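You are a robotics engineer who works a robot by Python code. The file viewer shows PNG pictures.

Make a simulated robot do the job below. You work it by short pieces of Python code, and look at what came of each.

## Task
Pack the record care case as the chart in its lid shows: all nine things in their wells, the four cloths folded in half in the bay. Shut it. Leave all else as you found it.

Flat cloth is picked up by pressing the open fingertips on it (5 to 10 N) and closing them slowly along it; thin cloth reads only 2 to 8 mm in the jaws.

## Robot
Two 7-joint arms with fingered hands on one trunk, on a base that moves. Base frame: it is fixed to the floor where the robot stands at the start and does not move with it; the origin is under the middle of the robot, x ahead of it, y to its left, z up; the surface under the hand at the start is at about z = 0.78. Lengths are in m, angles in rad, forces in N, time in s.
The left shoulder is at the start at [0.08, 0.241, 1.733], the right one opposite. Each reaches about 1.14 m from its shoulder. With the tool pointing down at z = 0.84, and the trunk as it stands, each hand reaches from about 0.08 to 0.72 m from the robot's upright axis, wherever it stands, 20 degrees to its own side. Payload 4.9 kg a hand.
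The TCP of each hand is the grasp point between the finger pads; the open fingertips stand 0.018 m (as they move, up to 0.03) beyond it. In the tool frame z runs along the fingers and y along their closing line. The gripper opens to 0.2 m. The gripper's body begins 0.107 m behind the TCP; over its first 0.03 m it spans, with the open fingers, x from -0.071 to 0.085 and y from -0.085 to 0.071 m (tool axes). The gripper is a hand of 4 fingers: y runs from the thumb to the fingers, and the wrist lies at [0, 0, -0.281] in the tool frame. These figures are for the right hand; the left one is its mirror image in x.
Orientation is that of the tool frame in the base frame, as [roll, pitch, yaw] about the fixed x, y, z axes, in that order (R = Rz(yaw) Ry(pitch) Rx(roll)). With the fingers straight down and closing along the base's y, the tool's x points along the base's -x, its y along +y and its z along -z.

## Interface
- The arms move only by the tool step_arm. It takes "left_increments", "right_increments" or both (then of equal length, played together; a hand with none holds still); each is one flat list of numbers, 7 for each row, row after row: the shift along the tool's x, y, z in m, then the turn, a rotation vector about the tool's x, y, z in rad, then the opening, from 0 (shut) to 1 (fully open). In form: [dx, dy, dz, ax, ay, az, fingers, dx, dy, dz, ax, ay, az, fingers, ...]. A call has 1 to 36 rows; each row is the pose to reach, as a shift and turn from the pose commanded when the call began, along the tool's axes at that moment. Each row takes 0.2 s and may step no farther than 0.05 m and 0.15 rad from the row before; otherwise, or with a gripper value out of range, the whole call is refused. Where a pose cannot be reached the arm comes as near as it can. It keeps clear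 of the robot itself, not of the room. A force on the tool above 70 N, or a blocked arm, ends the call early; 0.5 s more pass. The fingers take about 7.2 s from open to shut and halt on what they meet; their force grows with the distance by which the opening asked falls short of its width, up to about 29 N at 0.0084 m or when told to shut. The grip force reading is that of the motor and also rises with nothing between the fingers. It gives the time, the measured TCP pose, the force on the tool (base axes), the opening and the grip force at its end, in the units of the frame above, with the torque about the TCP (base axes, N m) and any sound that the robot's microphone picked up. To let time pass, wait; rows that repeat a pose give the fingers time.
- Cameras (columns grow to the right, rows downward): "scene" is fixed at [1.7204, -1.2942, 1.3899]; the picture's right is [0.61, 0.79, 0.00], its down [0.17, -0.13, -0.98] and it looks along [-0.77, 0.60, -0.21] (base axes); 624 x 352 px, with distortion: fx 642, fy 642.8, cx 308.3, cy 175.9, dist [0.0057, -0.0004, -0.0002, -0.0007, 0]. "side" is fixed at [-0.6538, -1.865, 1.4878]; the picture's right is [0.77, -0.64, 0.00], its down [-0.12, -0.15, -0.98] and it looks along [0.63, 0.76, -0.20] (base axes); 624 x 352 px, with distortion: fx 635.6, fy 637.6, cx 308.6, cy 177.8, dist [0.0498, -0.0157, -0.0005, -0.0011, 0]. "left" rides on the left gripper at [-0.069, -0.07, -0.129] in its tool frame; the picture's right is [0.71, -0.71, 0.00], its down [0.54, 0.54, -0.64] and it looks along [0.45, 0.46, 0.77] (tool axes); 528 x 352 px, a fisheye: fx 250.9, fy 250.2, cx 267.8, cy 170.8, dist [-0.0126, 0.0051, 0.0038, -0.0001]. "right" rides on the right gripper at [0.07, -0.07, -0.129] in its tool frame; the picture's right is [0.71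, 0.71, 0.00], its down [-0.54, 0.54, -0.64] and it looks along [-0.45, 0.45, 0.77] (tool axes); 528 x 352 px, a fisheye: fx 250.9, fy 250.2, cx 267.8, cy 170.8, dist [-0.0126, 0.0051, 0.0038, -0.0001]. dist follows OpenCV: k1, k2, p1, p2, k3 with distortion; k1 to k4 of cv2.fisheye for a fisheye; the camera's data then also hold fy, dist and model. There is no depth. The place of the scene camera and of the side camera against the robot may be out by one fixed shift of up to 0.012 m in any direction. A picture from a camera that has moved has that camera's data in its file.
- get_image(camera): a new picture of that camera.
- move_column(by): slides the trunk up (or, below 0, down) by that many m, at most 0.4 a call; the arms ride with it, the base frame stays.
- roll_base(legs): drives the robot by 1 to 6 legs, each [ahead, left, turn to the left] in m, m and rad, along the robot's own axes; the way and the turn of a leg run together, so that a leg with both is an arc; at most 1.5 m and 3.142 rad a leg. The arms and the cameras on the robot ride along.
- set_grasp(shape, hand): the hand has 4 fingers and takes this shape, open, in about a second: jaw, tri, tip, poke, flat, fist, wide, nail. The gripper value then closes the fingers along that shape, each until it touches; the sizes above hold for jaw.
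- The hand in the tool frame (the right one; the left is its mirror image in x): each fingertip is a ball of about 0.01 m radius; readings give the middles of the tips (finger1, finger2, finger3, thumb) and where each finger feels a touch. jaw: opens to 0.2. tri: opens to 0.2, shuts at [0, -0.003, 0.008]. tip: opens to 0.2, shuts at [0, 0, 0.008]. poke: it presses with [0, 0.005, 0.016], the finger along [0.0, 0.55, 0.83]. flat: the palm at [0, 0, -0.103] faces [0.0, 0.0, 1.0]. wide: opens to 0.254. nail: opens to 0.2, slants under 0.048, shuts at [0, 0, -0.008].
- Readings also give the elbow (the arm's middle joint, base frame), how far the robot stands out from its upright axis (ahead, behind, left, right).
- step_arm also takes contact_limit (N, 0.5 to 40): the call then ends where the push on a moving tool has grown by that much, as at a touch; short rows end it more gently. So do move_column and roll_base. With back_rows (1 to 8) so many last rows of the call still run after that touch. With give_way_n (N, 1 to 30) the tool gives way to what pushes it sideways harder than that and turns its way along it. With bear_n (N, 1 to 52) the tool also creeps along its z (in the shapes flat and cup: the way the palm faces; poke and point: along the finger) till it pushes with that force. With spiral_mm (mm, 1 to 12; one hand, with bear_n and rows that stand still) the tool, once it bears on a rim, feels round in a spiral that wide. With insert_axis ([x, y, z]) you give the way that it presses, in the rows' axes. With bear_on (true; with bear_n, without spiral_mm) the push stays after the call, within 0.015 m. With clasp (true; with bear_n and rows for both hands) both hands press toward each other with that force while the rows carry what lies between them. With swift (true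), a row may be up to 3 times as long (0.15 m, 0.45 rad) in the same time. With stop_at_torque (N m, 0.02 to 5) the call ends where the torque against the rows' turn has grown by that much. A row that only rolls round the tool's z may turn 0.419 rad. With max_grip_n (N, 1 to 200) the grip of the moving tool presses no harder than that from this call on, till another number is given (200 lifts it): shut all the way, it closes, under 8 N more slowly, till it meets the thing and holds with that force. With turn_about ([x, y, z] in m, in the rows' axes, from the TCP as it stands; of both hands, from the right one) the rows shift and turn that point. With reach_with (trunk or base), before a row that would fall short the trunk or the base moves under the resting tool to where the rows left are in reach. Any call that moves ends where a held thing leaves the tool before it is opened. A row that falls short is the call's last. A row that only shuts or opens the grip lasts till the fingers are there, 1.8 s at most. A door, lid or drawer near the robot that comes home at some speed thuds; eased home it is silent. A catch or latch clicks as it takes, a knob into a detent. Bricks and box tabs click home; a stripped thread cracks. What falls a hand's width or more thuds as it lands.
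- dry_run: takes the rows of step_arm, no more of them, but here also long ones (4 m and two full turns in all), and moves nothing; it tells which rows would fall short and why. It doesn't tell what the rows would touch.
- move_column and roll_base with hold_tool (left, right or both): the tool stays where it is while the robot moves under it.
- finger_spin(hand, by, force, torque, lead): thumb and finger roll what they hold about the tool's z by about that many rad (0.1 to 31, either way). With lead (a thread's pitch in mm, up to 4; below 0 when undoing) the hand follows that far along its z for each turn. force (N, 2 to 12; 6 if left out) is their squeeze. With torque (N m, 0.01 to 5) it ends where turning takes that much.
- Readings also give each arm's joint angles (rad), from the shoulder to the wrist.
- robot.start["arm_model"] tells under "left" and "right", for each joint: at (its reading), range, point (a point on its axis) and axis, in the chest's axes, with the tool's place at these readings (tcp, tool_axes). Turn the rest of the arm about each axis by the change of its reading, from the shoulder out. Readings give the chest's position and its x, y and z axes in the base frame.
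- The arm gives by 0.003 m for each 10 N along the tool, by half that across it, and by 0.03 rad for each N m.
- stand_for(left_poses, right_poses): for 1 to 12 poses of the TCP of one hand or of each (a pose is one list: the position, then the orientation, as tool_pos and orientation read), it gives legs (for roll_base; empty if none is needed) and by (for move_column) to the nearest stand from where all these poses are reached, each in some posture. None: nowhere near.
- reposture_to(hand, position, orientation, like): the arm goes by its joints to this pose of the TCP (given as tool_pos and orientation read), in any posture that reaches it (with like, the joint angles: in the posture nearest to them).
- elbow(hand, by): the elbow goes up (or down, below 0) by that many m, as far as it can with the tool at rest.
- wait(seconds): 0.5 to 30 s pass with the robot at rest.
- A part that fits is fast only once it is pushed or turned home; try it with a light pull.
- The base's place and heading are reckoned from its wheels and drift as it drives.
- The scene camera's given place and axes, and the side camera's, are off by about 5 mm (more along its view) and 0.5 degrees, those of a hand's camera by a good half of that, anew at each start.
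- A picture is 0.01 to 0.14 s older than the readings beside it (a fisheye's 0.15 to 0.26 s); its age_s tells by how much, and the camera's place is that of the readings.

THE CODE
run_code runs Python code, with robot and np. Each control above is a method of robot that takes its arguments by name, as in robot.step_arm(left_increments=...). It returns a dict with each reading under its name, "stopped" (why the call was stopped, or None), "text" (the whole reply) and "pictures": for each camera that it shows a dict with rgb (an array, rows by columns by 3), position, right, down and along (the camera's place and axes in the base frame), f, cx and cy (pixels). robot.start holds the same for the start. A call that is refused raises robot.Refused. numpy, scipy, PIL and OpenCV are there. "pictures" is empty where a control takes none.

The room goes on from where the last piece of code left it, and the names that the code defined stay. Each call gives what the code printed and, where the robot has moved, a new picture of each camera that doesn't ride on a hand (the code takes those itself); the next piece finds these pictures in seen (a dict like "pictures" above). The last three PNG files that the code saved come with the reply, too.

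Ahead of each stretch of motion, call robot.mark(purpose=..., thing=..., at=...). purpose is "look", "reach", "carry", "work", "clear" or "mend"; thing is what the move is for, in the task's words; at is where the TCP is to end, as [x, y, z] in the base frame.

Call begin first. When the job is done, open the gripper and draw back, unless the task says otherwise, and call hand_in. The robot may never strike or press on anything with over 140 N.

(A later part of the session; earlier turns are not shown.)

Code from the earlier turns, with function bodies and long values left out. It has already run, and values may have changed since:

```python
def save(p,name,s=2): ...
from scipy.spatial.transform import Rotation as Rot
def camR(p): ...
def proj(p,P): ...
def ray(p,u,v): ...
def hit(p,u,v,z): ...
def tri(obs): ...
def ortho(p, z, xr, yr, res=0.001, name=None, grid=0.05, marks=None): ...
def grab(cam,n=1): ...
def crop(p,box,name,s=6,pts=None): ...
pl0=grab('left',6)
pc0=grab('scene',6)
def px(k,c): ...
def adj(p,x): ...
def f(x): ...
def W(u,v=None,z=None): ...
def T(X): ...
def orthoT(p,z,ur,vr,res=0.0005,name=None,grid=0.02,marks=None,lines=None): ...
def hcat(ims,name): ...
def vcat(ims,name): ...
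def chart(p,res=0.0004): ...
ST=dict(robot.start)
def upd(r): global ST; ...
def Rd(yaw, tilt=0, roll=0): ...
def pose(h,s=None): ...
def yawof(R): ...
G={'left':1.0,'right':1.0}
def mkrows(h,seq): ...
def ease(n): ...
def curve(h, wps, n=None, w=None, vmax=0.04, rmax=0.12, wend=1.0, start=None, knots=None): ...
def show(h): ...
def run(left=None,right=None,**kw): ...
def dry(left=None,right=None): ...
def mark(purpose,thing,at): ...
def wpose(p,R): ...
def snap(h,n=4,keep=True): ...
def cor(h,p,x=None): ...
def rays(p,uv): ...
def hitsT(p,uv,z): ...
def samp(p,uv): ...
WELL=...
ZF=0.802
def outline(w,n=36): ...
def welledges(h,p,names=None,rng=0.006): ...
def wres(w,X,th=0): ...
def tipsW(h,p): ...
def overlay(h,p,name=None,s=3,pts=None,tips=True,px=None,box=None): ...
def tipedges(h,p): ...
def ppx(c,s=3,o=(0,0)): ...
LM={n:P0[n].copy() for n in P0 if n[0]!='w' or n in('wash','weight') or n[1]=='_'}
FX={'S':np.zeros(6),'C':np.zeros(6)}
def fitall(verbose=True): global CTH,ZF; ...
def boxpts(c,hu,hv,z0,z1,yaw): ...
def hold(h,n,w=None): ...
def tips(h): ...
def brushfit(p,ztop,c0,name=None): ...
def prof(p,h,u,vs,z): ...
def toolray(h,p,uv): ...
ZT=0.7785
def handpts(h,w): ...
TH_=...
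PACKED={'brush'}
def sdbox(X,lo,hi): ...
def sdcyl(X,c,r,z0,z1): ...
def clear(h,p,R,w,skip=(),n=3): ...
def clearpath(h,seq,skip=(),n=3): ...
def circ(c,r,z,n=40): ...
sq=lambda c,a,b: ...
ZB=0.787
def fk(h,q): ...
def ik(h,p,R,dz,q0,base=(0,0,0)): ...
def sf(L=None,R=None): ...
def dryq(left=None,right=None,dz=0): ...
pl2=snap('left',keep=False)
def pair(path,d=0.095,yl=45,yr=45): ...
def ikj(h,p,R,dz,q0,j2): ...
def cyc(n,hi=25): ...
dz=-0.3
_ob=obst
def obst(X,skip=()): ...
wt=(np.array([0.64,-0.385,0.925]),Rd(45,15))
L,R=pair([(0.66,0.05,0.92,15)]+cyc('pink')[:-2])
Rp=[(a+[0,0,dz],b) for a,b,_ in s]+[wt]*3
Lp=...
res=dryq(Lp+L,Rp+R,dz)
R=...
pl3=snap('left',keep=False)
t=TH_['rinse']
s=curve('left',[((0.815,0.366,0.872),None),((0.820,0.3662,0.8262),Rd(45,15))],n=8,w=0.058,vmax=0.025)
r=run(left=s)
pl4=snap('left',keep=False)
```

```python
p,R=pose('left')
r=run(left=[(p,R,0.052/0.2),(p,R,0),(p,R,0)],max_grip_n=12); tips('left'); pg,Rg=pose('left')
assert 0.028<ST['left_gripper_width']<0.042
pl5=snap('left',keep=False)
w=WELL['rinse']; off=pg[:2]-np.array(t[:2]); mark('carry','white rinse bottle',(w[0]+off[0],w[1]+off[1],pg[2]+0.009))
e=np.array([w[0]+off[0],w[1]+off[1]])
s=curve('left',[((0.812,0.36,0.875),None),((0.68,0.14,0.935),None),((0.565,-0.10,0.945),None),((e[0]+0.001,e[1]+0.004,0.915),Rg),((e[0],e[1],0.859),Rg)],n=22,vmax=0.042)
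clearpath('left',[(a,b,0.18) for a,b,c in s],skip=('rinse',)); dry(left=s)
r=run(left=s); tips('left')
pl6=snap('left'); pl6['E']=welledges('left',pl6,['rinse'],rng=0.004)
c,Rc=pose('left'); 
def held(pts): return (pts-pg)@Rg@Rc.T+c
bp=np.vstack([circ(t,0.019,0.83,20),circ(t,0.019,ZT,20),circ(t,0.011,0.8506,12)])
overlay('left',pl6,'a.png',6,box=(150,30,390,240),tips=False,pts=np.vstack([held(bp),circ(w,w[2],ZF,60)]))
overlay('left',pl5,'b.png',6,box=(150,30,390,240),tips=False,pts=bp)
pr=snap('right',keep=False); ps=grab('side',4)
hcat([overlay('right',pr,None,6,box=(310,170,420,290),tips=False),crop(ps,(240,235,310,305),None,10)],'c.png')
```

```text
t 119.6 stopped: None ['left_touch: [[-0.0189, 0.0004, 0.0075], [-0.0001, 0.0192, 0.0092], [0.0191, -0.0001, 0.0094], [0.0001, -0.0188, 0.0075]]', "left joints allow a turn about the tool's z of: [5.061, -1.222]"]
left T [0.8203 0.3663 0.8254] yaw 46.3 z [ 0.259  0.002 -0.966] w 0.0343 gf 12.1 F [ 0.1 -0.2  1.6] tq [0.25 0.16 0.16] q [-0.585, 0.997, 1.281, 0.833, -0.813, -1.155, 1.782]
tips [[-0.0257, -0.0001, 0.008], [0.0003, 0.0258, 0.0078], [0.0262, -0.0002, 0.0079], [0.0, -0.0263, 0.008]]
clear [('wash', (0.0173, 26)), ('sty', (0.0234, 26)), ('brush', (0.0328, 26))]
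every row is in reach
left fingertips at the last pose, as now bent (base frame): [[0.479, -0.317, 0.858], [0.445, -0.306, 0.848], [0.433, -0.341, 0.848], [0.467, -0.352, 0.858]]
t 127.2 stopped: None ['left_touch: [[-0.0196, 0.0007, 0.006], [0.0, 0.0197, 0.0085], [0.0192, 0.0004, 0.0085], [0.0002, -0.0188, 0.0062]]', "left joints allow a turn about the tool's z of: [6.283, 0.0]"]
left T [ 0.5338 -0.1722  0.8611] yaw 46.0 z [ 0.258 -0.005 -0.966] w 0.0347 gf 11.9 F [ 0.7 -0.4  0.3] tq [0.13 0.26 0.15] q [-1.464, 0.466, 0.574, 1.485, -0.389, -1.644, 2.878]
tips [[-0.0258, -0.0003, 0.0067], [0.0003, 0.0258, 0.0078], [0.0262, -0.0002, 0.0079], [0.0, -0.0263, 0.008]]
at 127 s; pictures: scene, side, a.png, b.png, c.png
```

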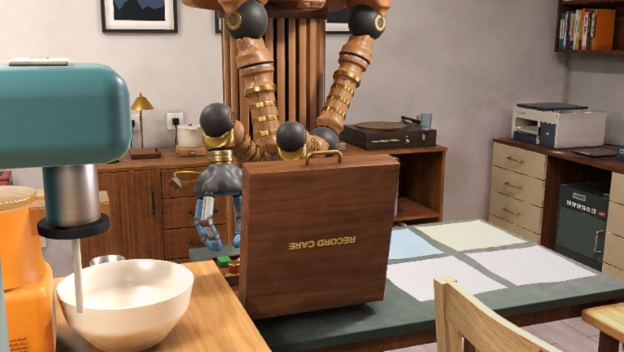

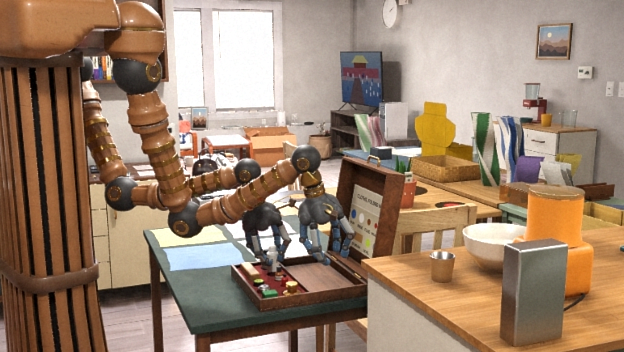

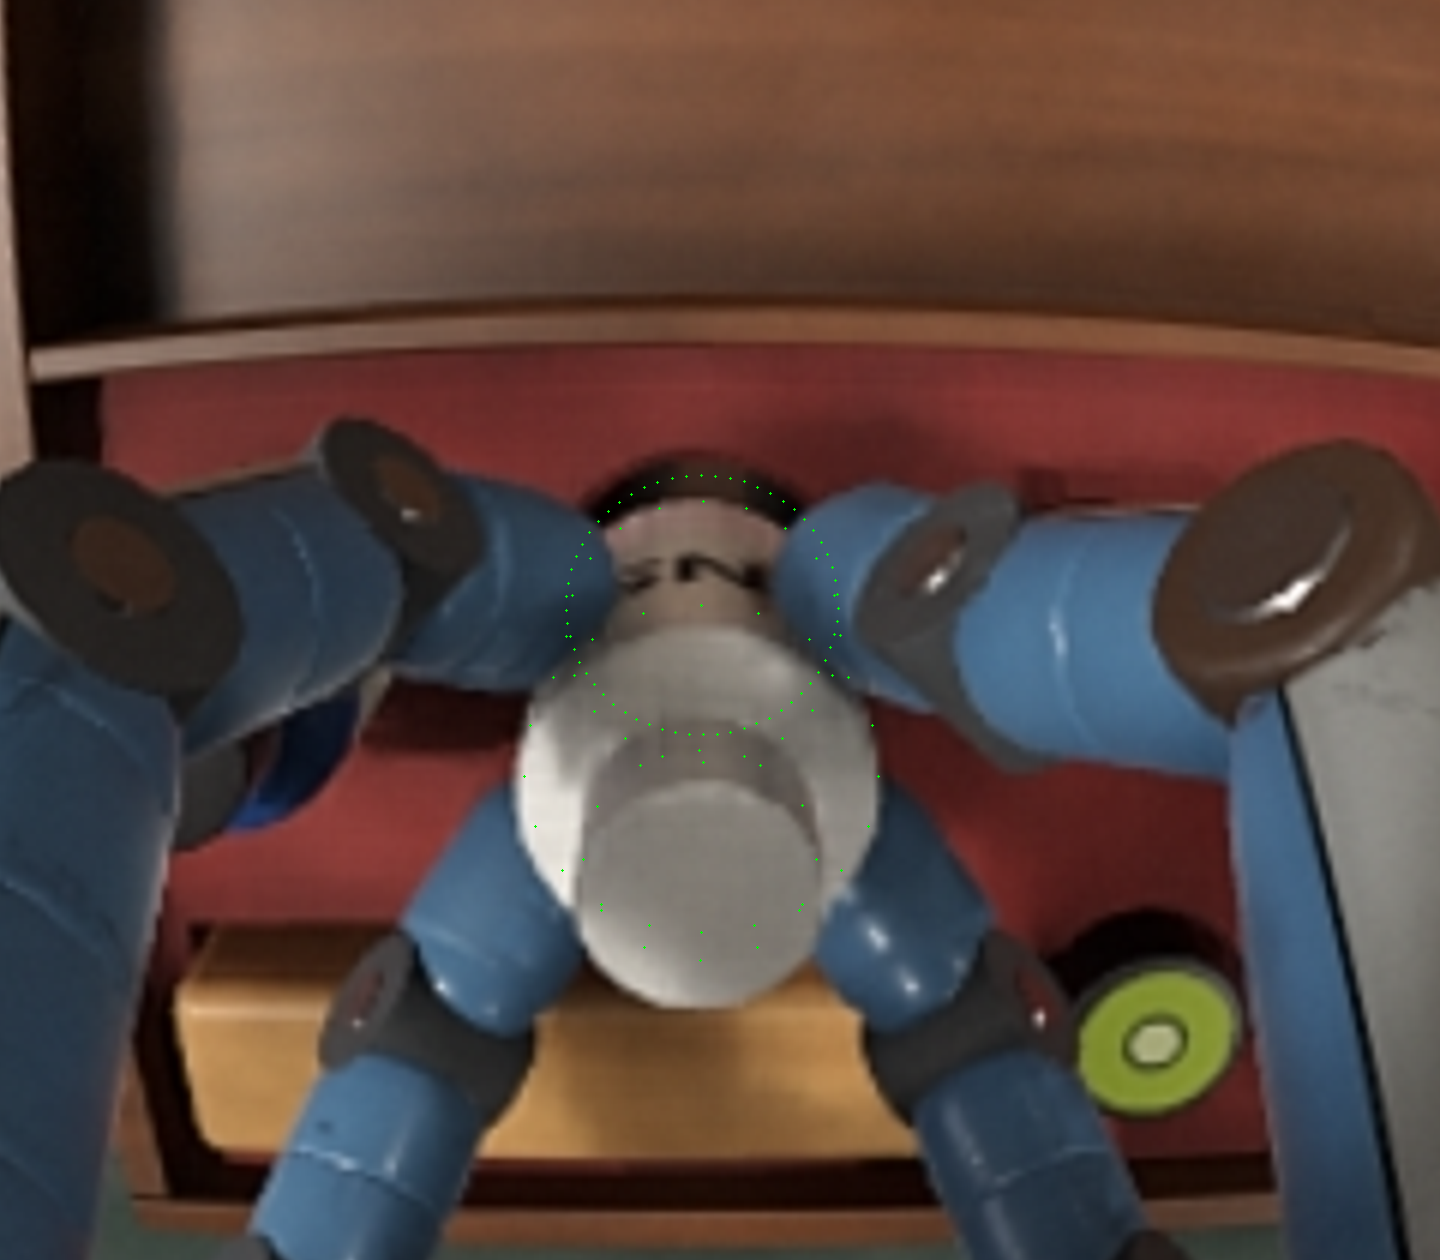

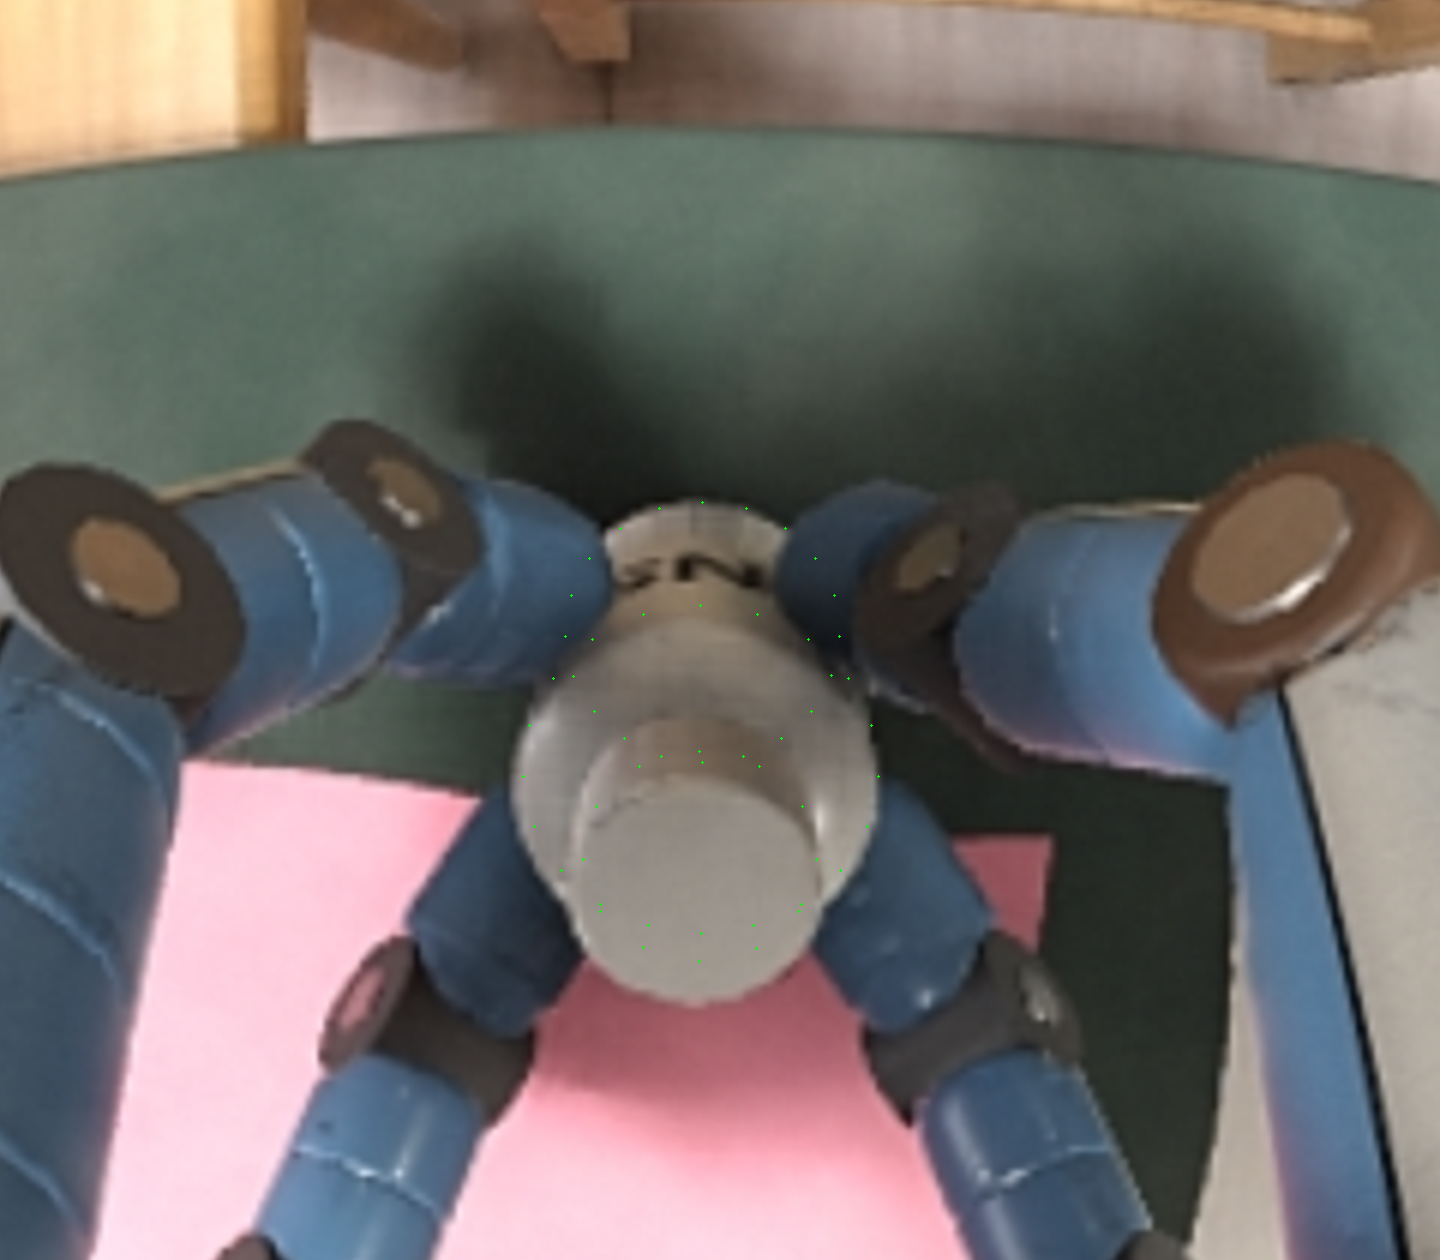

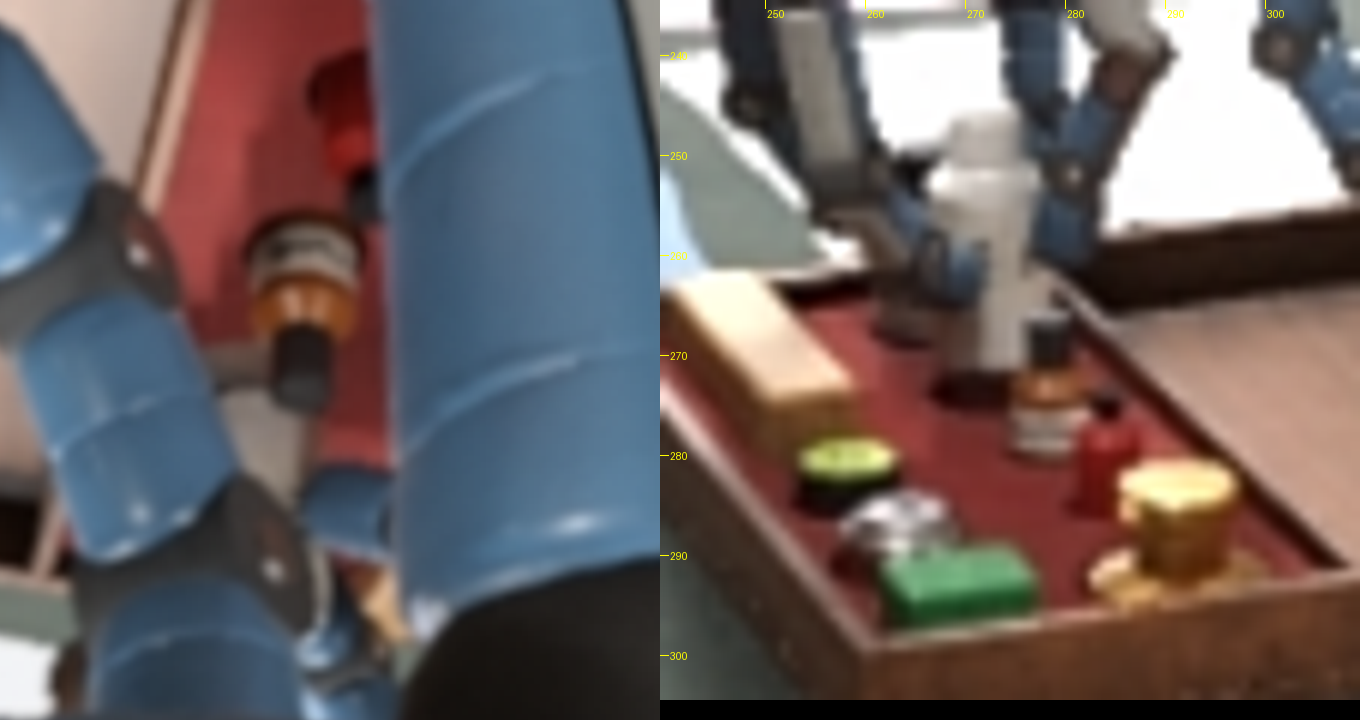

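```python
q=cor('left',pl6); X=hitsT(q,[ppx((1155,1043),6,(150,30))],T(LM['levw'])[2])[0]; print('level seen',X.round(4),T(LM['levw']).round(4))
print('well far edge',hitsT(q,[ppx((696,448),6,(150,30))],ZF).round(4),'bottle far edge',hitsT(q,[ppx((700,496),6,(150,30))],ZT+pose('left')[0][2]-pg[2]).round(4))
p,R=pose('left'); tgt=p+[0.0012,0.0003,0]
s=[(np.r_[tgt[:2],z],R,0.0) for z in(0.857,0.853,0.849,0.844,0.839,0.8345)]
r=run(left=s,contact_limit=6)
tips('left')
pl7=snap('left',keep=False); overlay('left',pl7,'a.png',6,box=(150,30,390,240),tips=False)
ps=grab('side',4); crop(ps,(240,235,310,305),'c.png',10)
```

```text
level seen [ 0.4685 -0.2448  0.8164] [ 0.4662 -0.2449  0.8164]
well far edge [[ 0.5599 -0.1717  0.8021]] bottle far edge [[ 0.5554 -0.1723  0.8142]]
t 128.8 stopped: None ['left_touch: [[-0.0188, 0.0002, 0.0059], [0.0001, 0.0193, 0.0091], [0.0195, 0.0005, 0.0099], [-0.0007, -0.0189, 0.007]]', "left joints allow a turn about the tool's z of: [6.283, 0.0]"]
left T [ 0.5347 -0.1713  0.8345] yaw 46.0 z [ 0.258 -0.005 -0.966] w 0.0347 gf 12.5 F [ 0.1 -0.5  1.9] tq [0.14 0.26 0.28] q [-1.461, 0.452, 0.576, 1.438, -0.38, -1.588, 2.894]
tips [[-0.0258, -0.0003, 0.0067], [0.0003, 0.0258, 0.0078], [0.0262, -0.0002, 0.0079], [0.0, -0.0263, 0.008]]
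at 129 s; pictures: scene, side, a.png, c.png
```

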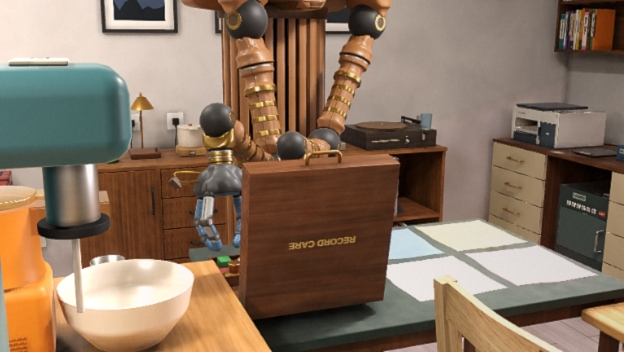

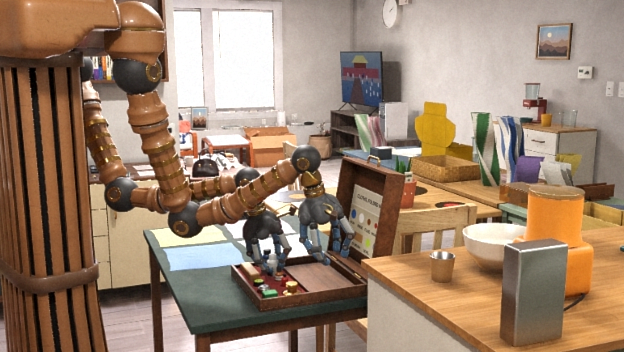

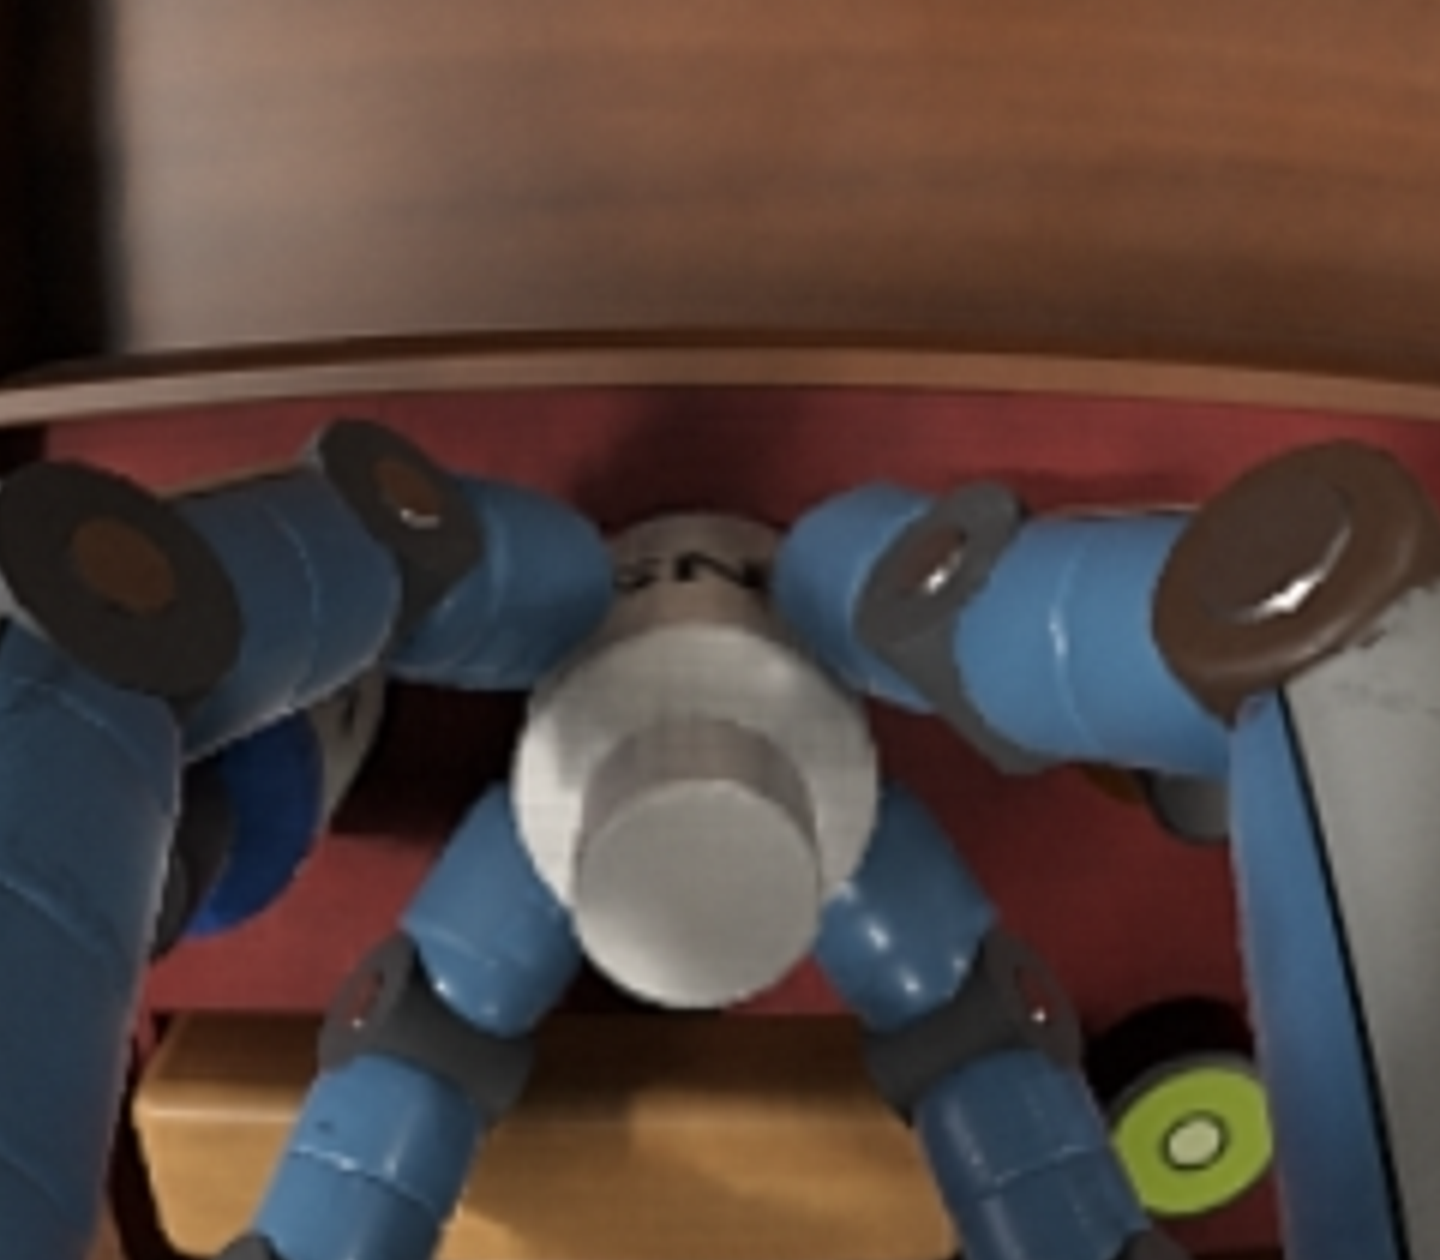

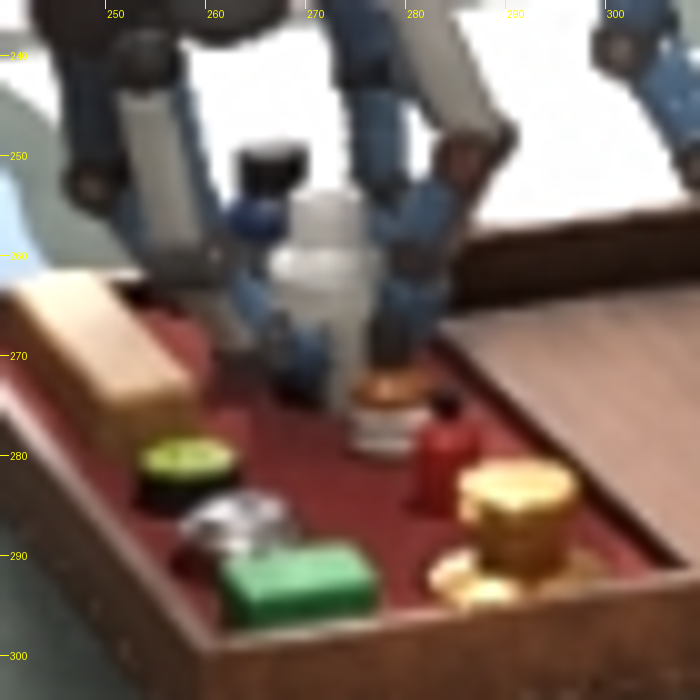

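```python
pl2['state']=pl2['state']
a=orthoT(cor('left',pl2),0.78,(0.22,0.84),(0.0,0.62),0.0008,grid=0.05)
b=orthoT(cor('left',pl0),0.78,(0.22,0.84),(0.0,0.62),0.0008,grid=0.05)
hcat([a,b],'a.png')
c=orthoT(cor('left',pl3),0.78,(0.22,0.84),(0.0,0.62),0.0008,grid=0.05)
d=orthoT(adj(pc0,FX['C']),0.78,(0.22,0.84),(0.0,0.62),0.0008,grid=0.05)
hcat([c,d],'b.png')
for n in LM:
    if n[1]=='_' and n[0] in 'ybwp': print(n,T(LM[n]).round(4))
print(hitsT(cor('left',pl0),[ppx((947,176)),ppx((914,128))],0.7795).round(4))
```

```text
y_fl [0.5086 0.5718 0.7787]
y_fr [0.5123 0.322  0.7782]
y_nr [0.2576 0.3216 0.7788]
y_nl [0.2527 0.5721 0.7783]
b_fl [0.5167 0.2761 0.7789]
b_nr [0.2505 0.0444 0.7783]
b_nl [0.2635 0.2926 0.7788]
w_nl [0.5397 0.2845 0.7784]
w_fl [0.7931 0.2848 0.7791]
w_fr [0.7971 0.0353 0.7797]
p_nr [0.5384 0.3285 0.7779]
p_fr [0.7918 0.3146 0.7785]
p_fl [0.8002 0.5631 0.7786]
p_nl [0.5464 0.5738 0.7784]
[[0.5026 0.0275 0.7795]
 [0.5453 0.0344 0.7795]]
at 129 s; pictures: a.png, b.png
```

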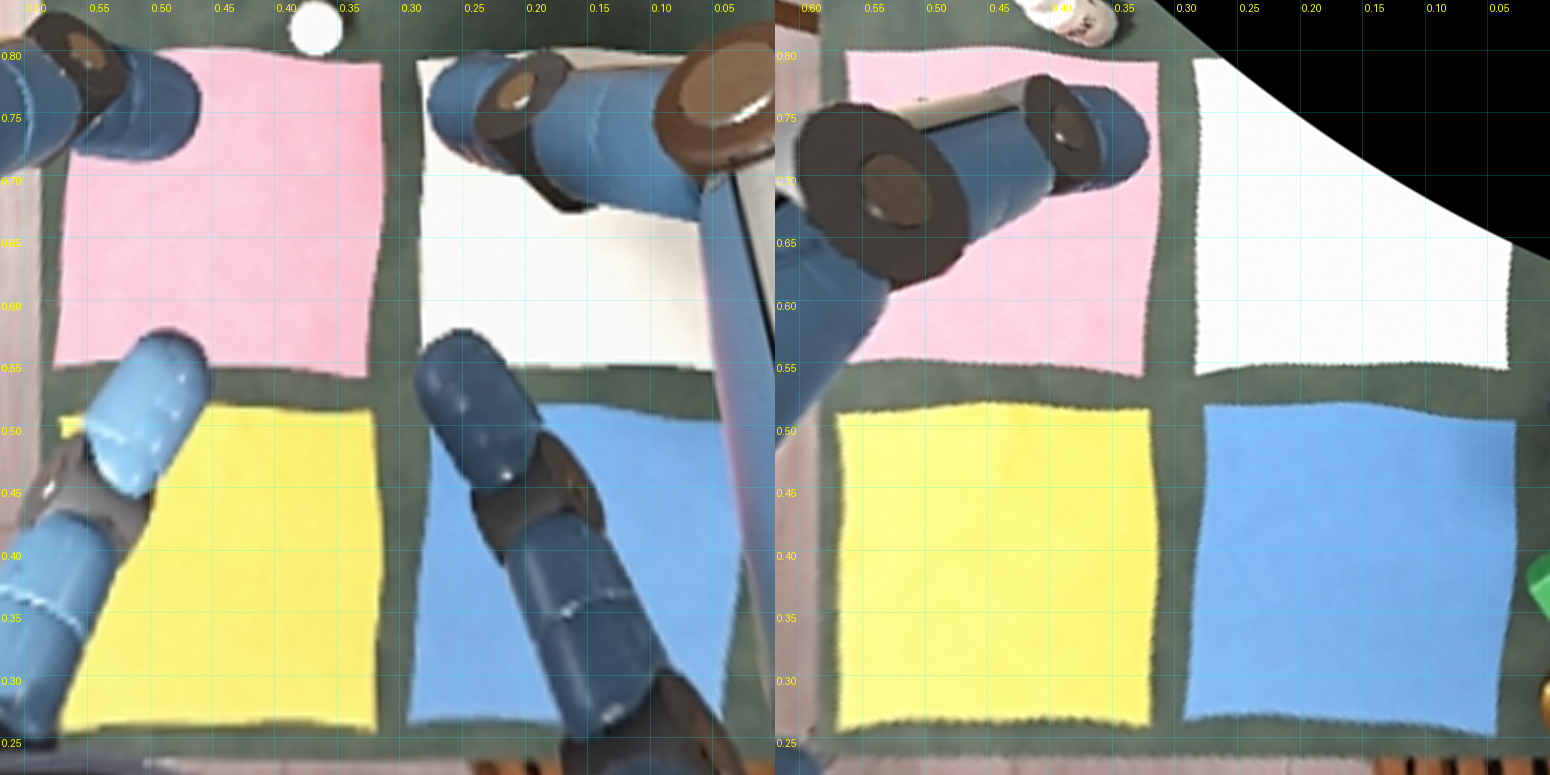

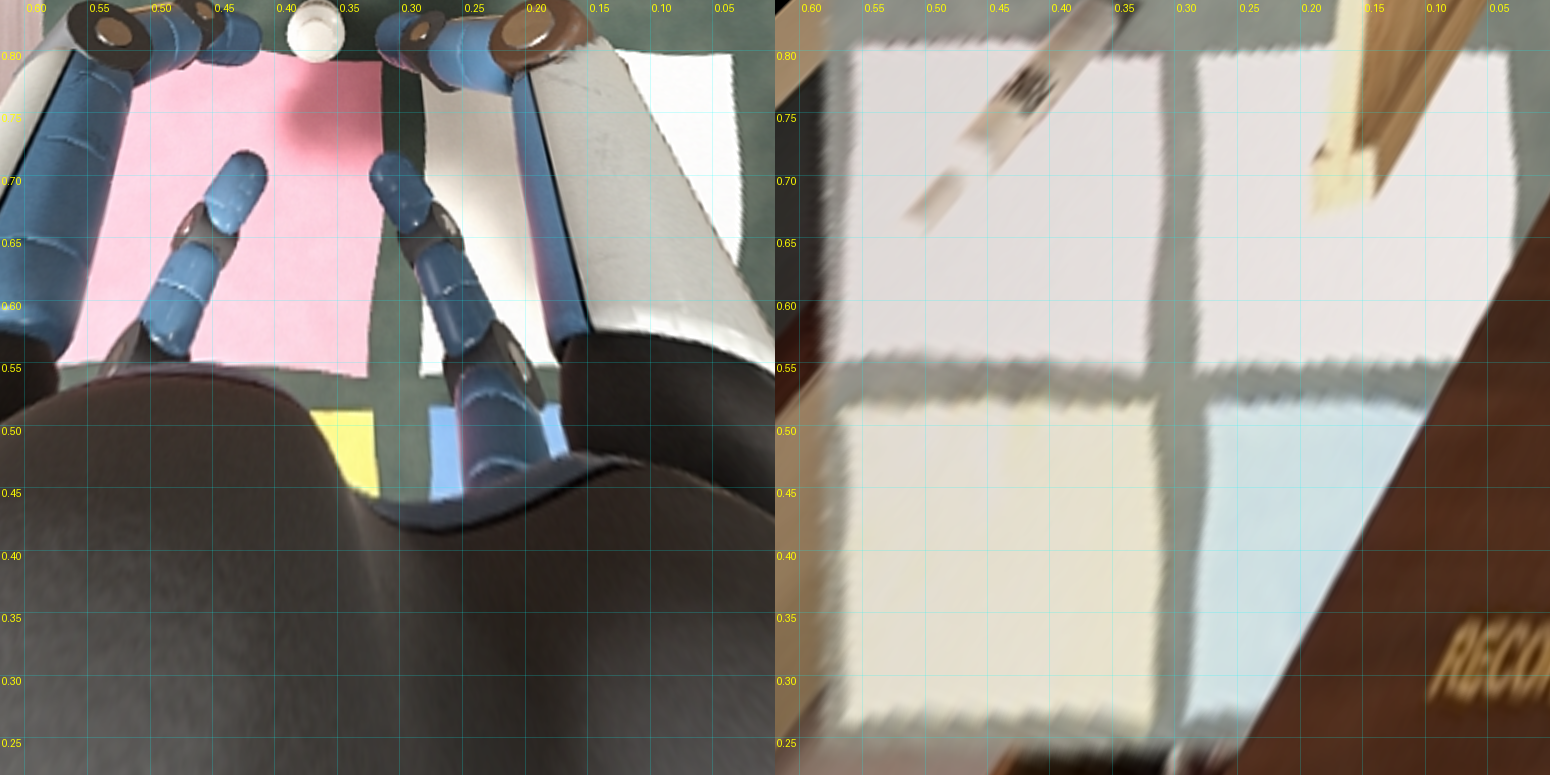

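```python
PACKED.add('rinse')
CL={'white':((0.668,0.283),(0.672,0.031)),'pink':((0.674,0.568),(0.666,0.315)),'yellow':((0.382,0.569),(0.386,0.315)),'blue':((0.391,0.284),(0.3775,0.029))}
ROLL=15; YAW={'left':45,'right':45}; ZC=0.7795; INSET=0.024
def pinchpose(h,P,w,tilt=0,roll=ROLL,rot=0):
    # P: where the middle of the two outer fingertip centres is to be
    sg=1 if h=='left' else -1
    Rz=Rot.from_euler('z',np.radians(rot)).as_matrix()
    B=Rz@Rot.from_euler('y',-np.radians(tilt)).as_matrix()@Rot.from_euler('x',np.radians(-sg*roll)).as_matrix()
    R=B@Rd(YAW[h]); a=0.7071*(w/2+0.009)
    return np.array(P,float)-B@np.array([0,sg*a,-0.008]),R
def pinchpts(n):
    l,r=map(np.array,CL[n]); d=(l-r)/np.linalg.norm(l-r)
    return {'left':l-INSET*d,'right':r+INSET*d},np.degrees(np.arctan2(-d[0],d[1]))
def handgap(L,R):
    best=(9,0)
    for i,((p,A,g),(q,B,k)) in enumerate(zip(L,R)):
        S1=handpts('left',g*0.2); S2=handpts('right',k*0.2)
        X=p+S1[:,:3]@A.T; Y=q+S2[:,:3]@B.T
        d=(np.linalg.norm(X[:,None]-Y[None],axis=2)-S1[:,3,None]-S2[None,:,3]).min()
        if d<best[0]: best=(round(float(d),4),i)
    return best
def both(wl,wr,n,w=None,**kw):
    while True:
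        L=curve('left',wl,n=n,w=w,**{k:(v['left'] if isinstance(v,dict) else v) for k,v in kw.items()}); R=curve('right',wr,n=n,w=w,**{k:(v['right'] if isinstance(v,dict) else v) for k,v in kw.items()})
        if len(L)==len(R): return L,R
        n=max(len(L),len(R))
PP,rot=pinchpts('white'); print(PP,rot)
W0=0.076
pre={h:pinchpose(h,np.r_[PP[h],ZC+0.01+0.02],W0,rot=rot) for h in PP}; print({h:pre[h][0].round(3) for h in pre})
G['left']=0.052/0.2
pL,RL=pose('left')
L,R=both([(pL+[-0.003,0,0.062],RL),((0.585,-0.04,0.925),None),(pre['left'][0]+[-0.008,-0.02,0.06],pre['left'][1]),pre['left']],
         [((0.64,-0.375,0.925),None),((0.65,-0.25,0.93),None),(pre['right'][0]+[0,-0.04,0.065],pre['right'][1]),pre['right']],22,w=W0,knots=[0,0.15,0.4,0.85,1],vmax=0.045)
print(len(L),'gap',handgap(L,R)); clearpath('left',L); clearpath('right',R); dry(L,R)
def lay(ue=0.73,zf=ZB,Lh=0.102,vc=-0.23,half=0.102):
    return [(ue-0.01,Lh+0.06,22),(ue,Lh+0.012,22),(ue-0.025,Lh-0.012,20),(ue-0.055,Lh-0.04,17),(ue-0.085,Lh-0.07,14),(ue-0.108,0.014,12)]
for u,z,t in lay():
    o=[]
    for h,sg in(('left',1),('right',-1)):
        p,Rr=pinchpose(h,(u,-0.23+sg*0.102,ZB+z),0.008,t); o.append(clear(h,p,Rr,0.008,n=2))
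    print(round(u,3),round(z,3),t,o)
for h,sg in(('left',1),('right',-1)):
    p,Rr=pinchpose(h,(0.622,-0.23+sg*0.102,ZB+0.014),0.008,12); print(clear(h,p+[0,0,0.008],Rr,0.04))
```

```text
{'left': array([0.6683809 , 0.25900302]), 'right': array([0.6716191 , 0.05499698])} 0.9093804491991422
{'left': array([0.669, 0.229, 0.826]), 'right': array([0.671, 0.085, 0.826])}
24 gap (0.0326, 23)
clear [('rinse', (0.003, 0)), ('wash', (0.0118, 0)), ('brush', (0.0172, 0))]
clear [('counter', (0.0252, 2)), ('lid', (0.04, 16)), ('lwall', (0.0707, 15))]
right hand would fall short: row 8, 9 (row 8: joint 6, 7 at its end (1 is at the shoulder); short by 0.009 m and 0.017 rad; another posture of the arm reaches the last pose; with reach_with the robot looks for a place from which the rows are in reach)
left fingertips at the last pose, as now bent (base frame): [[0.728, 0.022, 0.815], [0.693, 0.032, 0.814], [0.682, -0.002, 0.824], [0.717, -0.012, 0.824]]
right fingertips at the last pose, as now bent (base frame): [[0.631, -0.141, 0.81], [0.647, -0.091, 0.825], [0.7, -0.107, 0.825], [0.684, -0.158, 0.811]]
0.72 0.162 22 [[('lid', 0.0334), ('back', 0.1248)], [('lid', 0.0334), ('counter', 0.0678)]]
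0.73 0.114 22 [[('lid', 0.0147), ('back', 0.0759)], [('lid', 0.0147), ('counter', 0.0396)]]
0.705 0.09 20 [[('lid', 0.0313), ('back', 0.0625)], [('lid', 0.0327), ('counter', 0.035)]]
0.675 0.062 17 [[('lwall', 0.0423), ('lid', 0.0455)], [('counter', 0.028), ('rwall', 0.0423)]]
0.645 0.032 14 [[('lwall', 0.0185), ('div', 0.0238)], [('rwall', 0.0185), ('div', 0.0238)]]
0.622 0.014 12 [[('div', -0.0026), ('rinse', 0.0036)], [('div', -0.0026), ('rwall', 0.0047)]]
[('div', -0.0035), ('rinse', -0.0007), ('lwall', 0.005)]
[('div', -0.0035), ('rwall', 0.005), ('foam', 0.0084)]
at 129 s; pictures: scene, side
```

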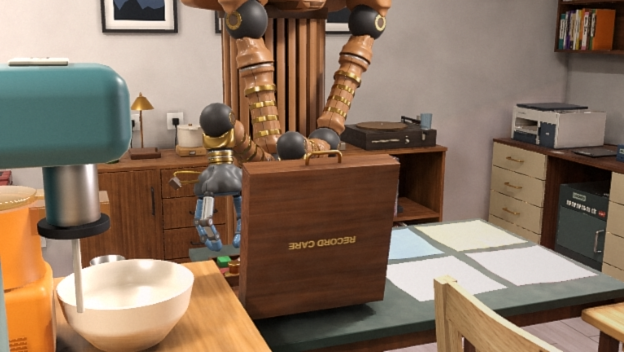

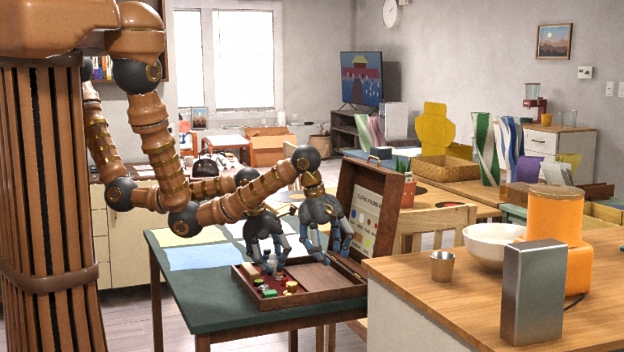

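```python
def cycle(n,zf=ZB):
    PP,rot=pinchpts(n); out={}
    for h,sg in(('left',1),('right',-1)):
        P=PP[h]; vb=-0.23+sg*0.102
        out[h]=[pinchpose(h,np.r_[P,0.81],W0,rot=rot),pinchpose(h,np.r_[P,0.789],W0,rot=rot),pinchpose(h,np.r_[P,0.789],0.008,rot=rot),pinchpose(h,np.r_[P,0.93],0.008,12,rot=rot),
          pinchpose(h,(0.66,0.05+sg*0.102,0.95),0.008,22),pinchpose(h,(0.69,vb,0.95),0.008,24),pinchpose(h,(0.73,vb,zf+0.114),0.008,24),pinchpose(h,(0.675,vb,zf+0.062),0.008,15),pinchpose(h,(0.622,vb,zf+0.02),0.008,3),
          pinchpose(h,(0.63,vb,0.90),0.04,15),pinchpose(h,(0.66,0.05+sg*0.102,0.89),0.07,12)]
    return out
for yl,yr in[(45,45),(45,-45),(-135,-45)]:
    YAW.update(left=yl,right=yr)
    c1=cycle('white'); c2=cycle('pink')
    Lp=[(pL+[0,0,0.06],RL),((0.585,-0.04,0.925),Rd((45+yl)/2,15,-5))]+c1['left']+c2['left'][:9]
    Rp=[((0.64,-0.375,0.92),Rd(45+(yr-45)*0.1,17)),((0.66,-0.25,0.91),Rd((45+yr)/2,18,5))]+c1['right']+c2['right'][:9]
    try: print(yl,yr,dryq(Lp,Rp)[:700])
    except robot.Refused as e: print(e)
```

```text
45 45 every row is in reach
45 -45 every row is in reach
row 18 goes too far
at 129 s; pictures: scene, side
```

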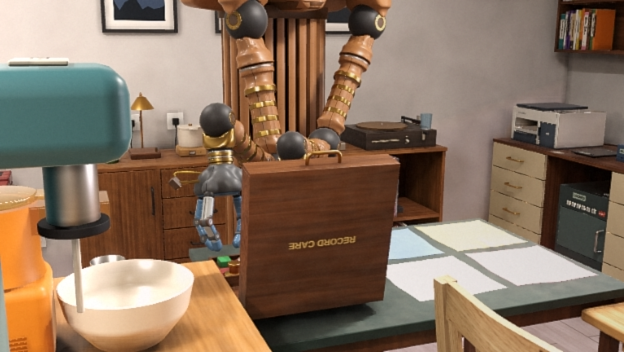

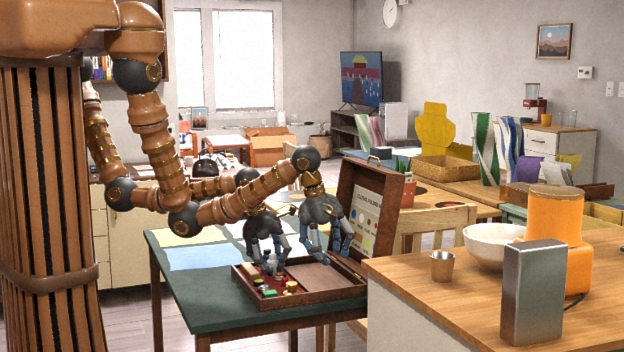

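```python
YAW.update(left=45,right=45)
PP,rot=pinchpts('white')
pre={h:pinchpose(h,np.r_[PP[h],ZC+0.01+0.012],W0,rot=rot) for h in PP}
def plan():
    pL,RL=pose('left')
    return both([(pL+[-0.003,0,0.062],RL),((0.585,-0.04,0.925),None),(pre['left'][0]+[-0.008,-0.02,0.06],pre['left'][1]),pre['left']],
         [((0.642,-0.375,0.92),Rd(45,17)),((0.66,-0.25,0.91),Rd(45,17,5)),(pre['right'][0]+[0,-0.04,0.062],pre['right'][1]),pre['right']],22,w=W0,knots=[0,0.15,0.4,0.85,1],vmax=0.045)
L,R=plan(); print(len(L),'gap',handgap(L,R)); clearpath('left',L); clearpath('right',R); d=dry(L,R)
if d['text'].startswith('every'):
    mark('clear','white rinse bottle',(0.532,-0.171,0.9))
    p,Rr=pose('left'); r=run(left=[(p,Rr,0.052/0.2)])
    mark('reach','white cloth',pre['left'][0])
    L,R=plan(); r=run(left=L,right=R)
    a=snap('left',keep=False); b=snap('right',keep=False)
    overlay('left',a,'a.png',3); overlay('right',b,'b.png',3)
    ps=grab('side',4); pc=grab('scene',4); hcat([crop(ps,(200,190,360,310),None,5),crop(pc,(370,190,540,310),None,5)],'c.png')
```

```text
23 gap (0.0326, 22)
clear [('rinse', (0.003, 0)), ('wash', (0.0119, 0)), ('brush', (0.0174, 0))]
clear [('counter', (0.0246, 3)), ('lid', (0.038, 15)), ('lwall', (0.0528, 14))]
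every row is in reach
left fingertips at the last pose, as now bent (base frame): [[0.728, 0.022, 0.807], [0.693, 0.032, 0.806], [0.682, -0.002, 0.816], [0.717, -0.012, 0.816]]
right fingertips at the last pose, as now bent (base frame): [[0.631, -0.141, 0.802], [0.647, -0.091, 0.817], [0.7, -0.107, 0.817], [0.684, -0.158, 0.803]]
t 130.2 stopped: None ["left joints allow a turn about the tool's z of: [6.283, 0.0]"]
left T [ 0.5349 -0.1716  0.8346] yaw 46.0 z [ 0.258 -0.005 -0.966] w 0.0518 gf 0.1 F [-0.  -0.3  2.2] tq [0.18 0.18 0.32] q [-1.459, 0.452, 0.576, 1.438, -0.38, -1.587, 2.894]
t 135.3 stopped: None ["left joints allow a turn about the tool's z of: [5.411, -1.396]", "right joints allow a turn about the tool's z of: [1.571, -0.873]"]
left T [0.6671 0.2303 0.8184] yaw 45.1 z [ 0.004 -0.259 -0.966] w 0.0745 gf 0.0 F [-1.  -0.3  1. ] tq [ 0.17 -0.14  0.42] q [-0.703, 0.592, 0.773, 1.26, -0.15, -1.773, 2.072]
right T [0.6705 0.086  0.8175] yaw 45.0 z [-0.004  0.256 -0.967] w 0.0759 gf 0.0 F [ 0.3 -0.4  1.9] tq [-0.03  0.07 -0.06] q [-0.792, 0.37, 0.927, 1.609, -0.04, -1.784, -2.178]
at 135 s; pictures: scene, side, a.png, b.png, c.png
```

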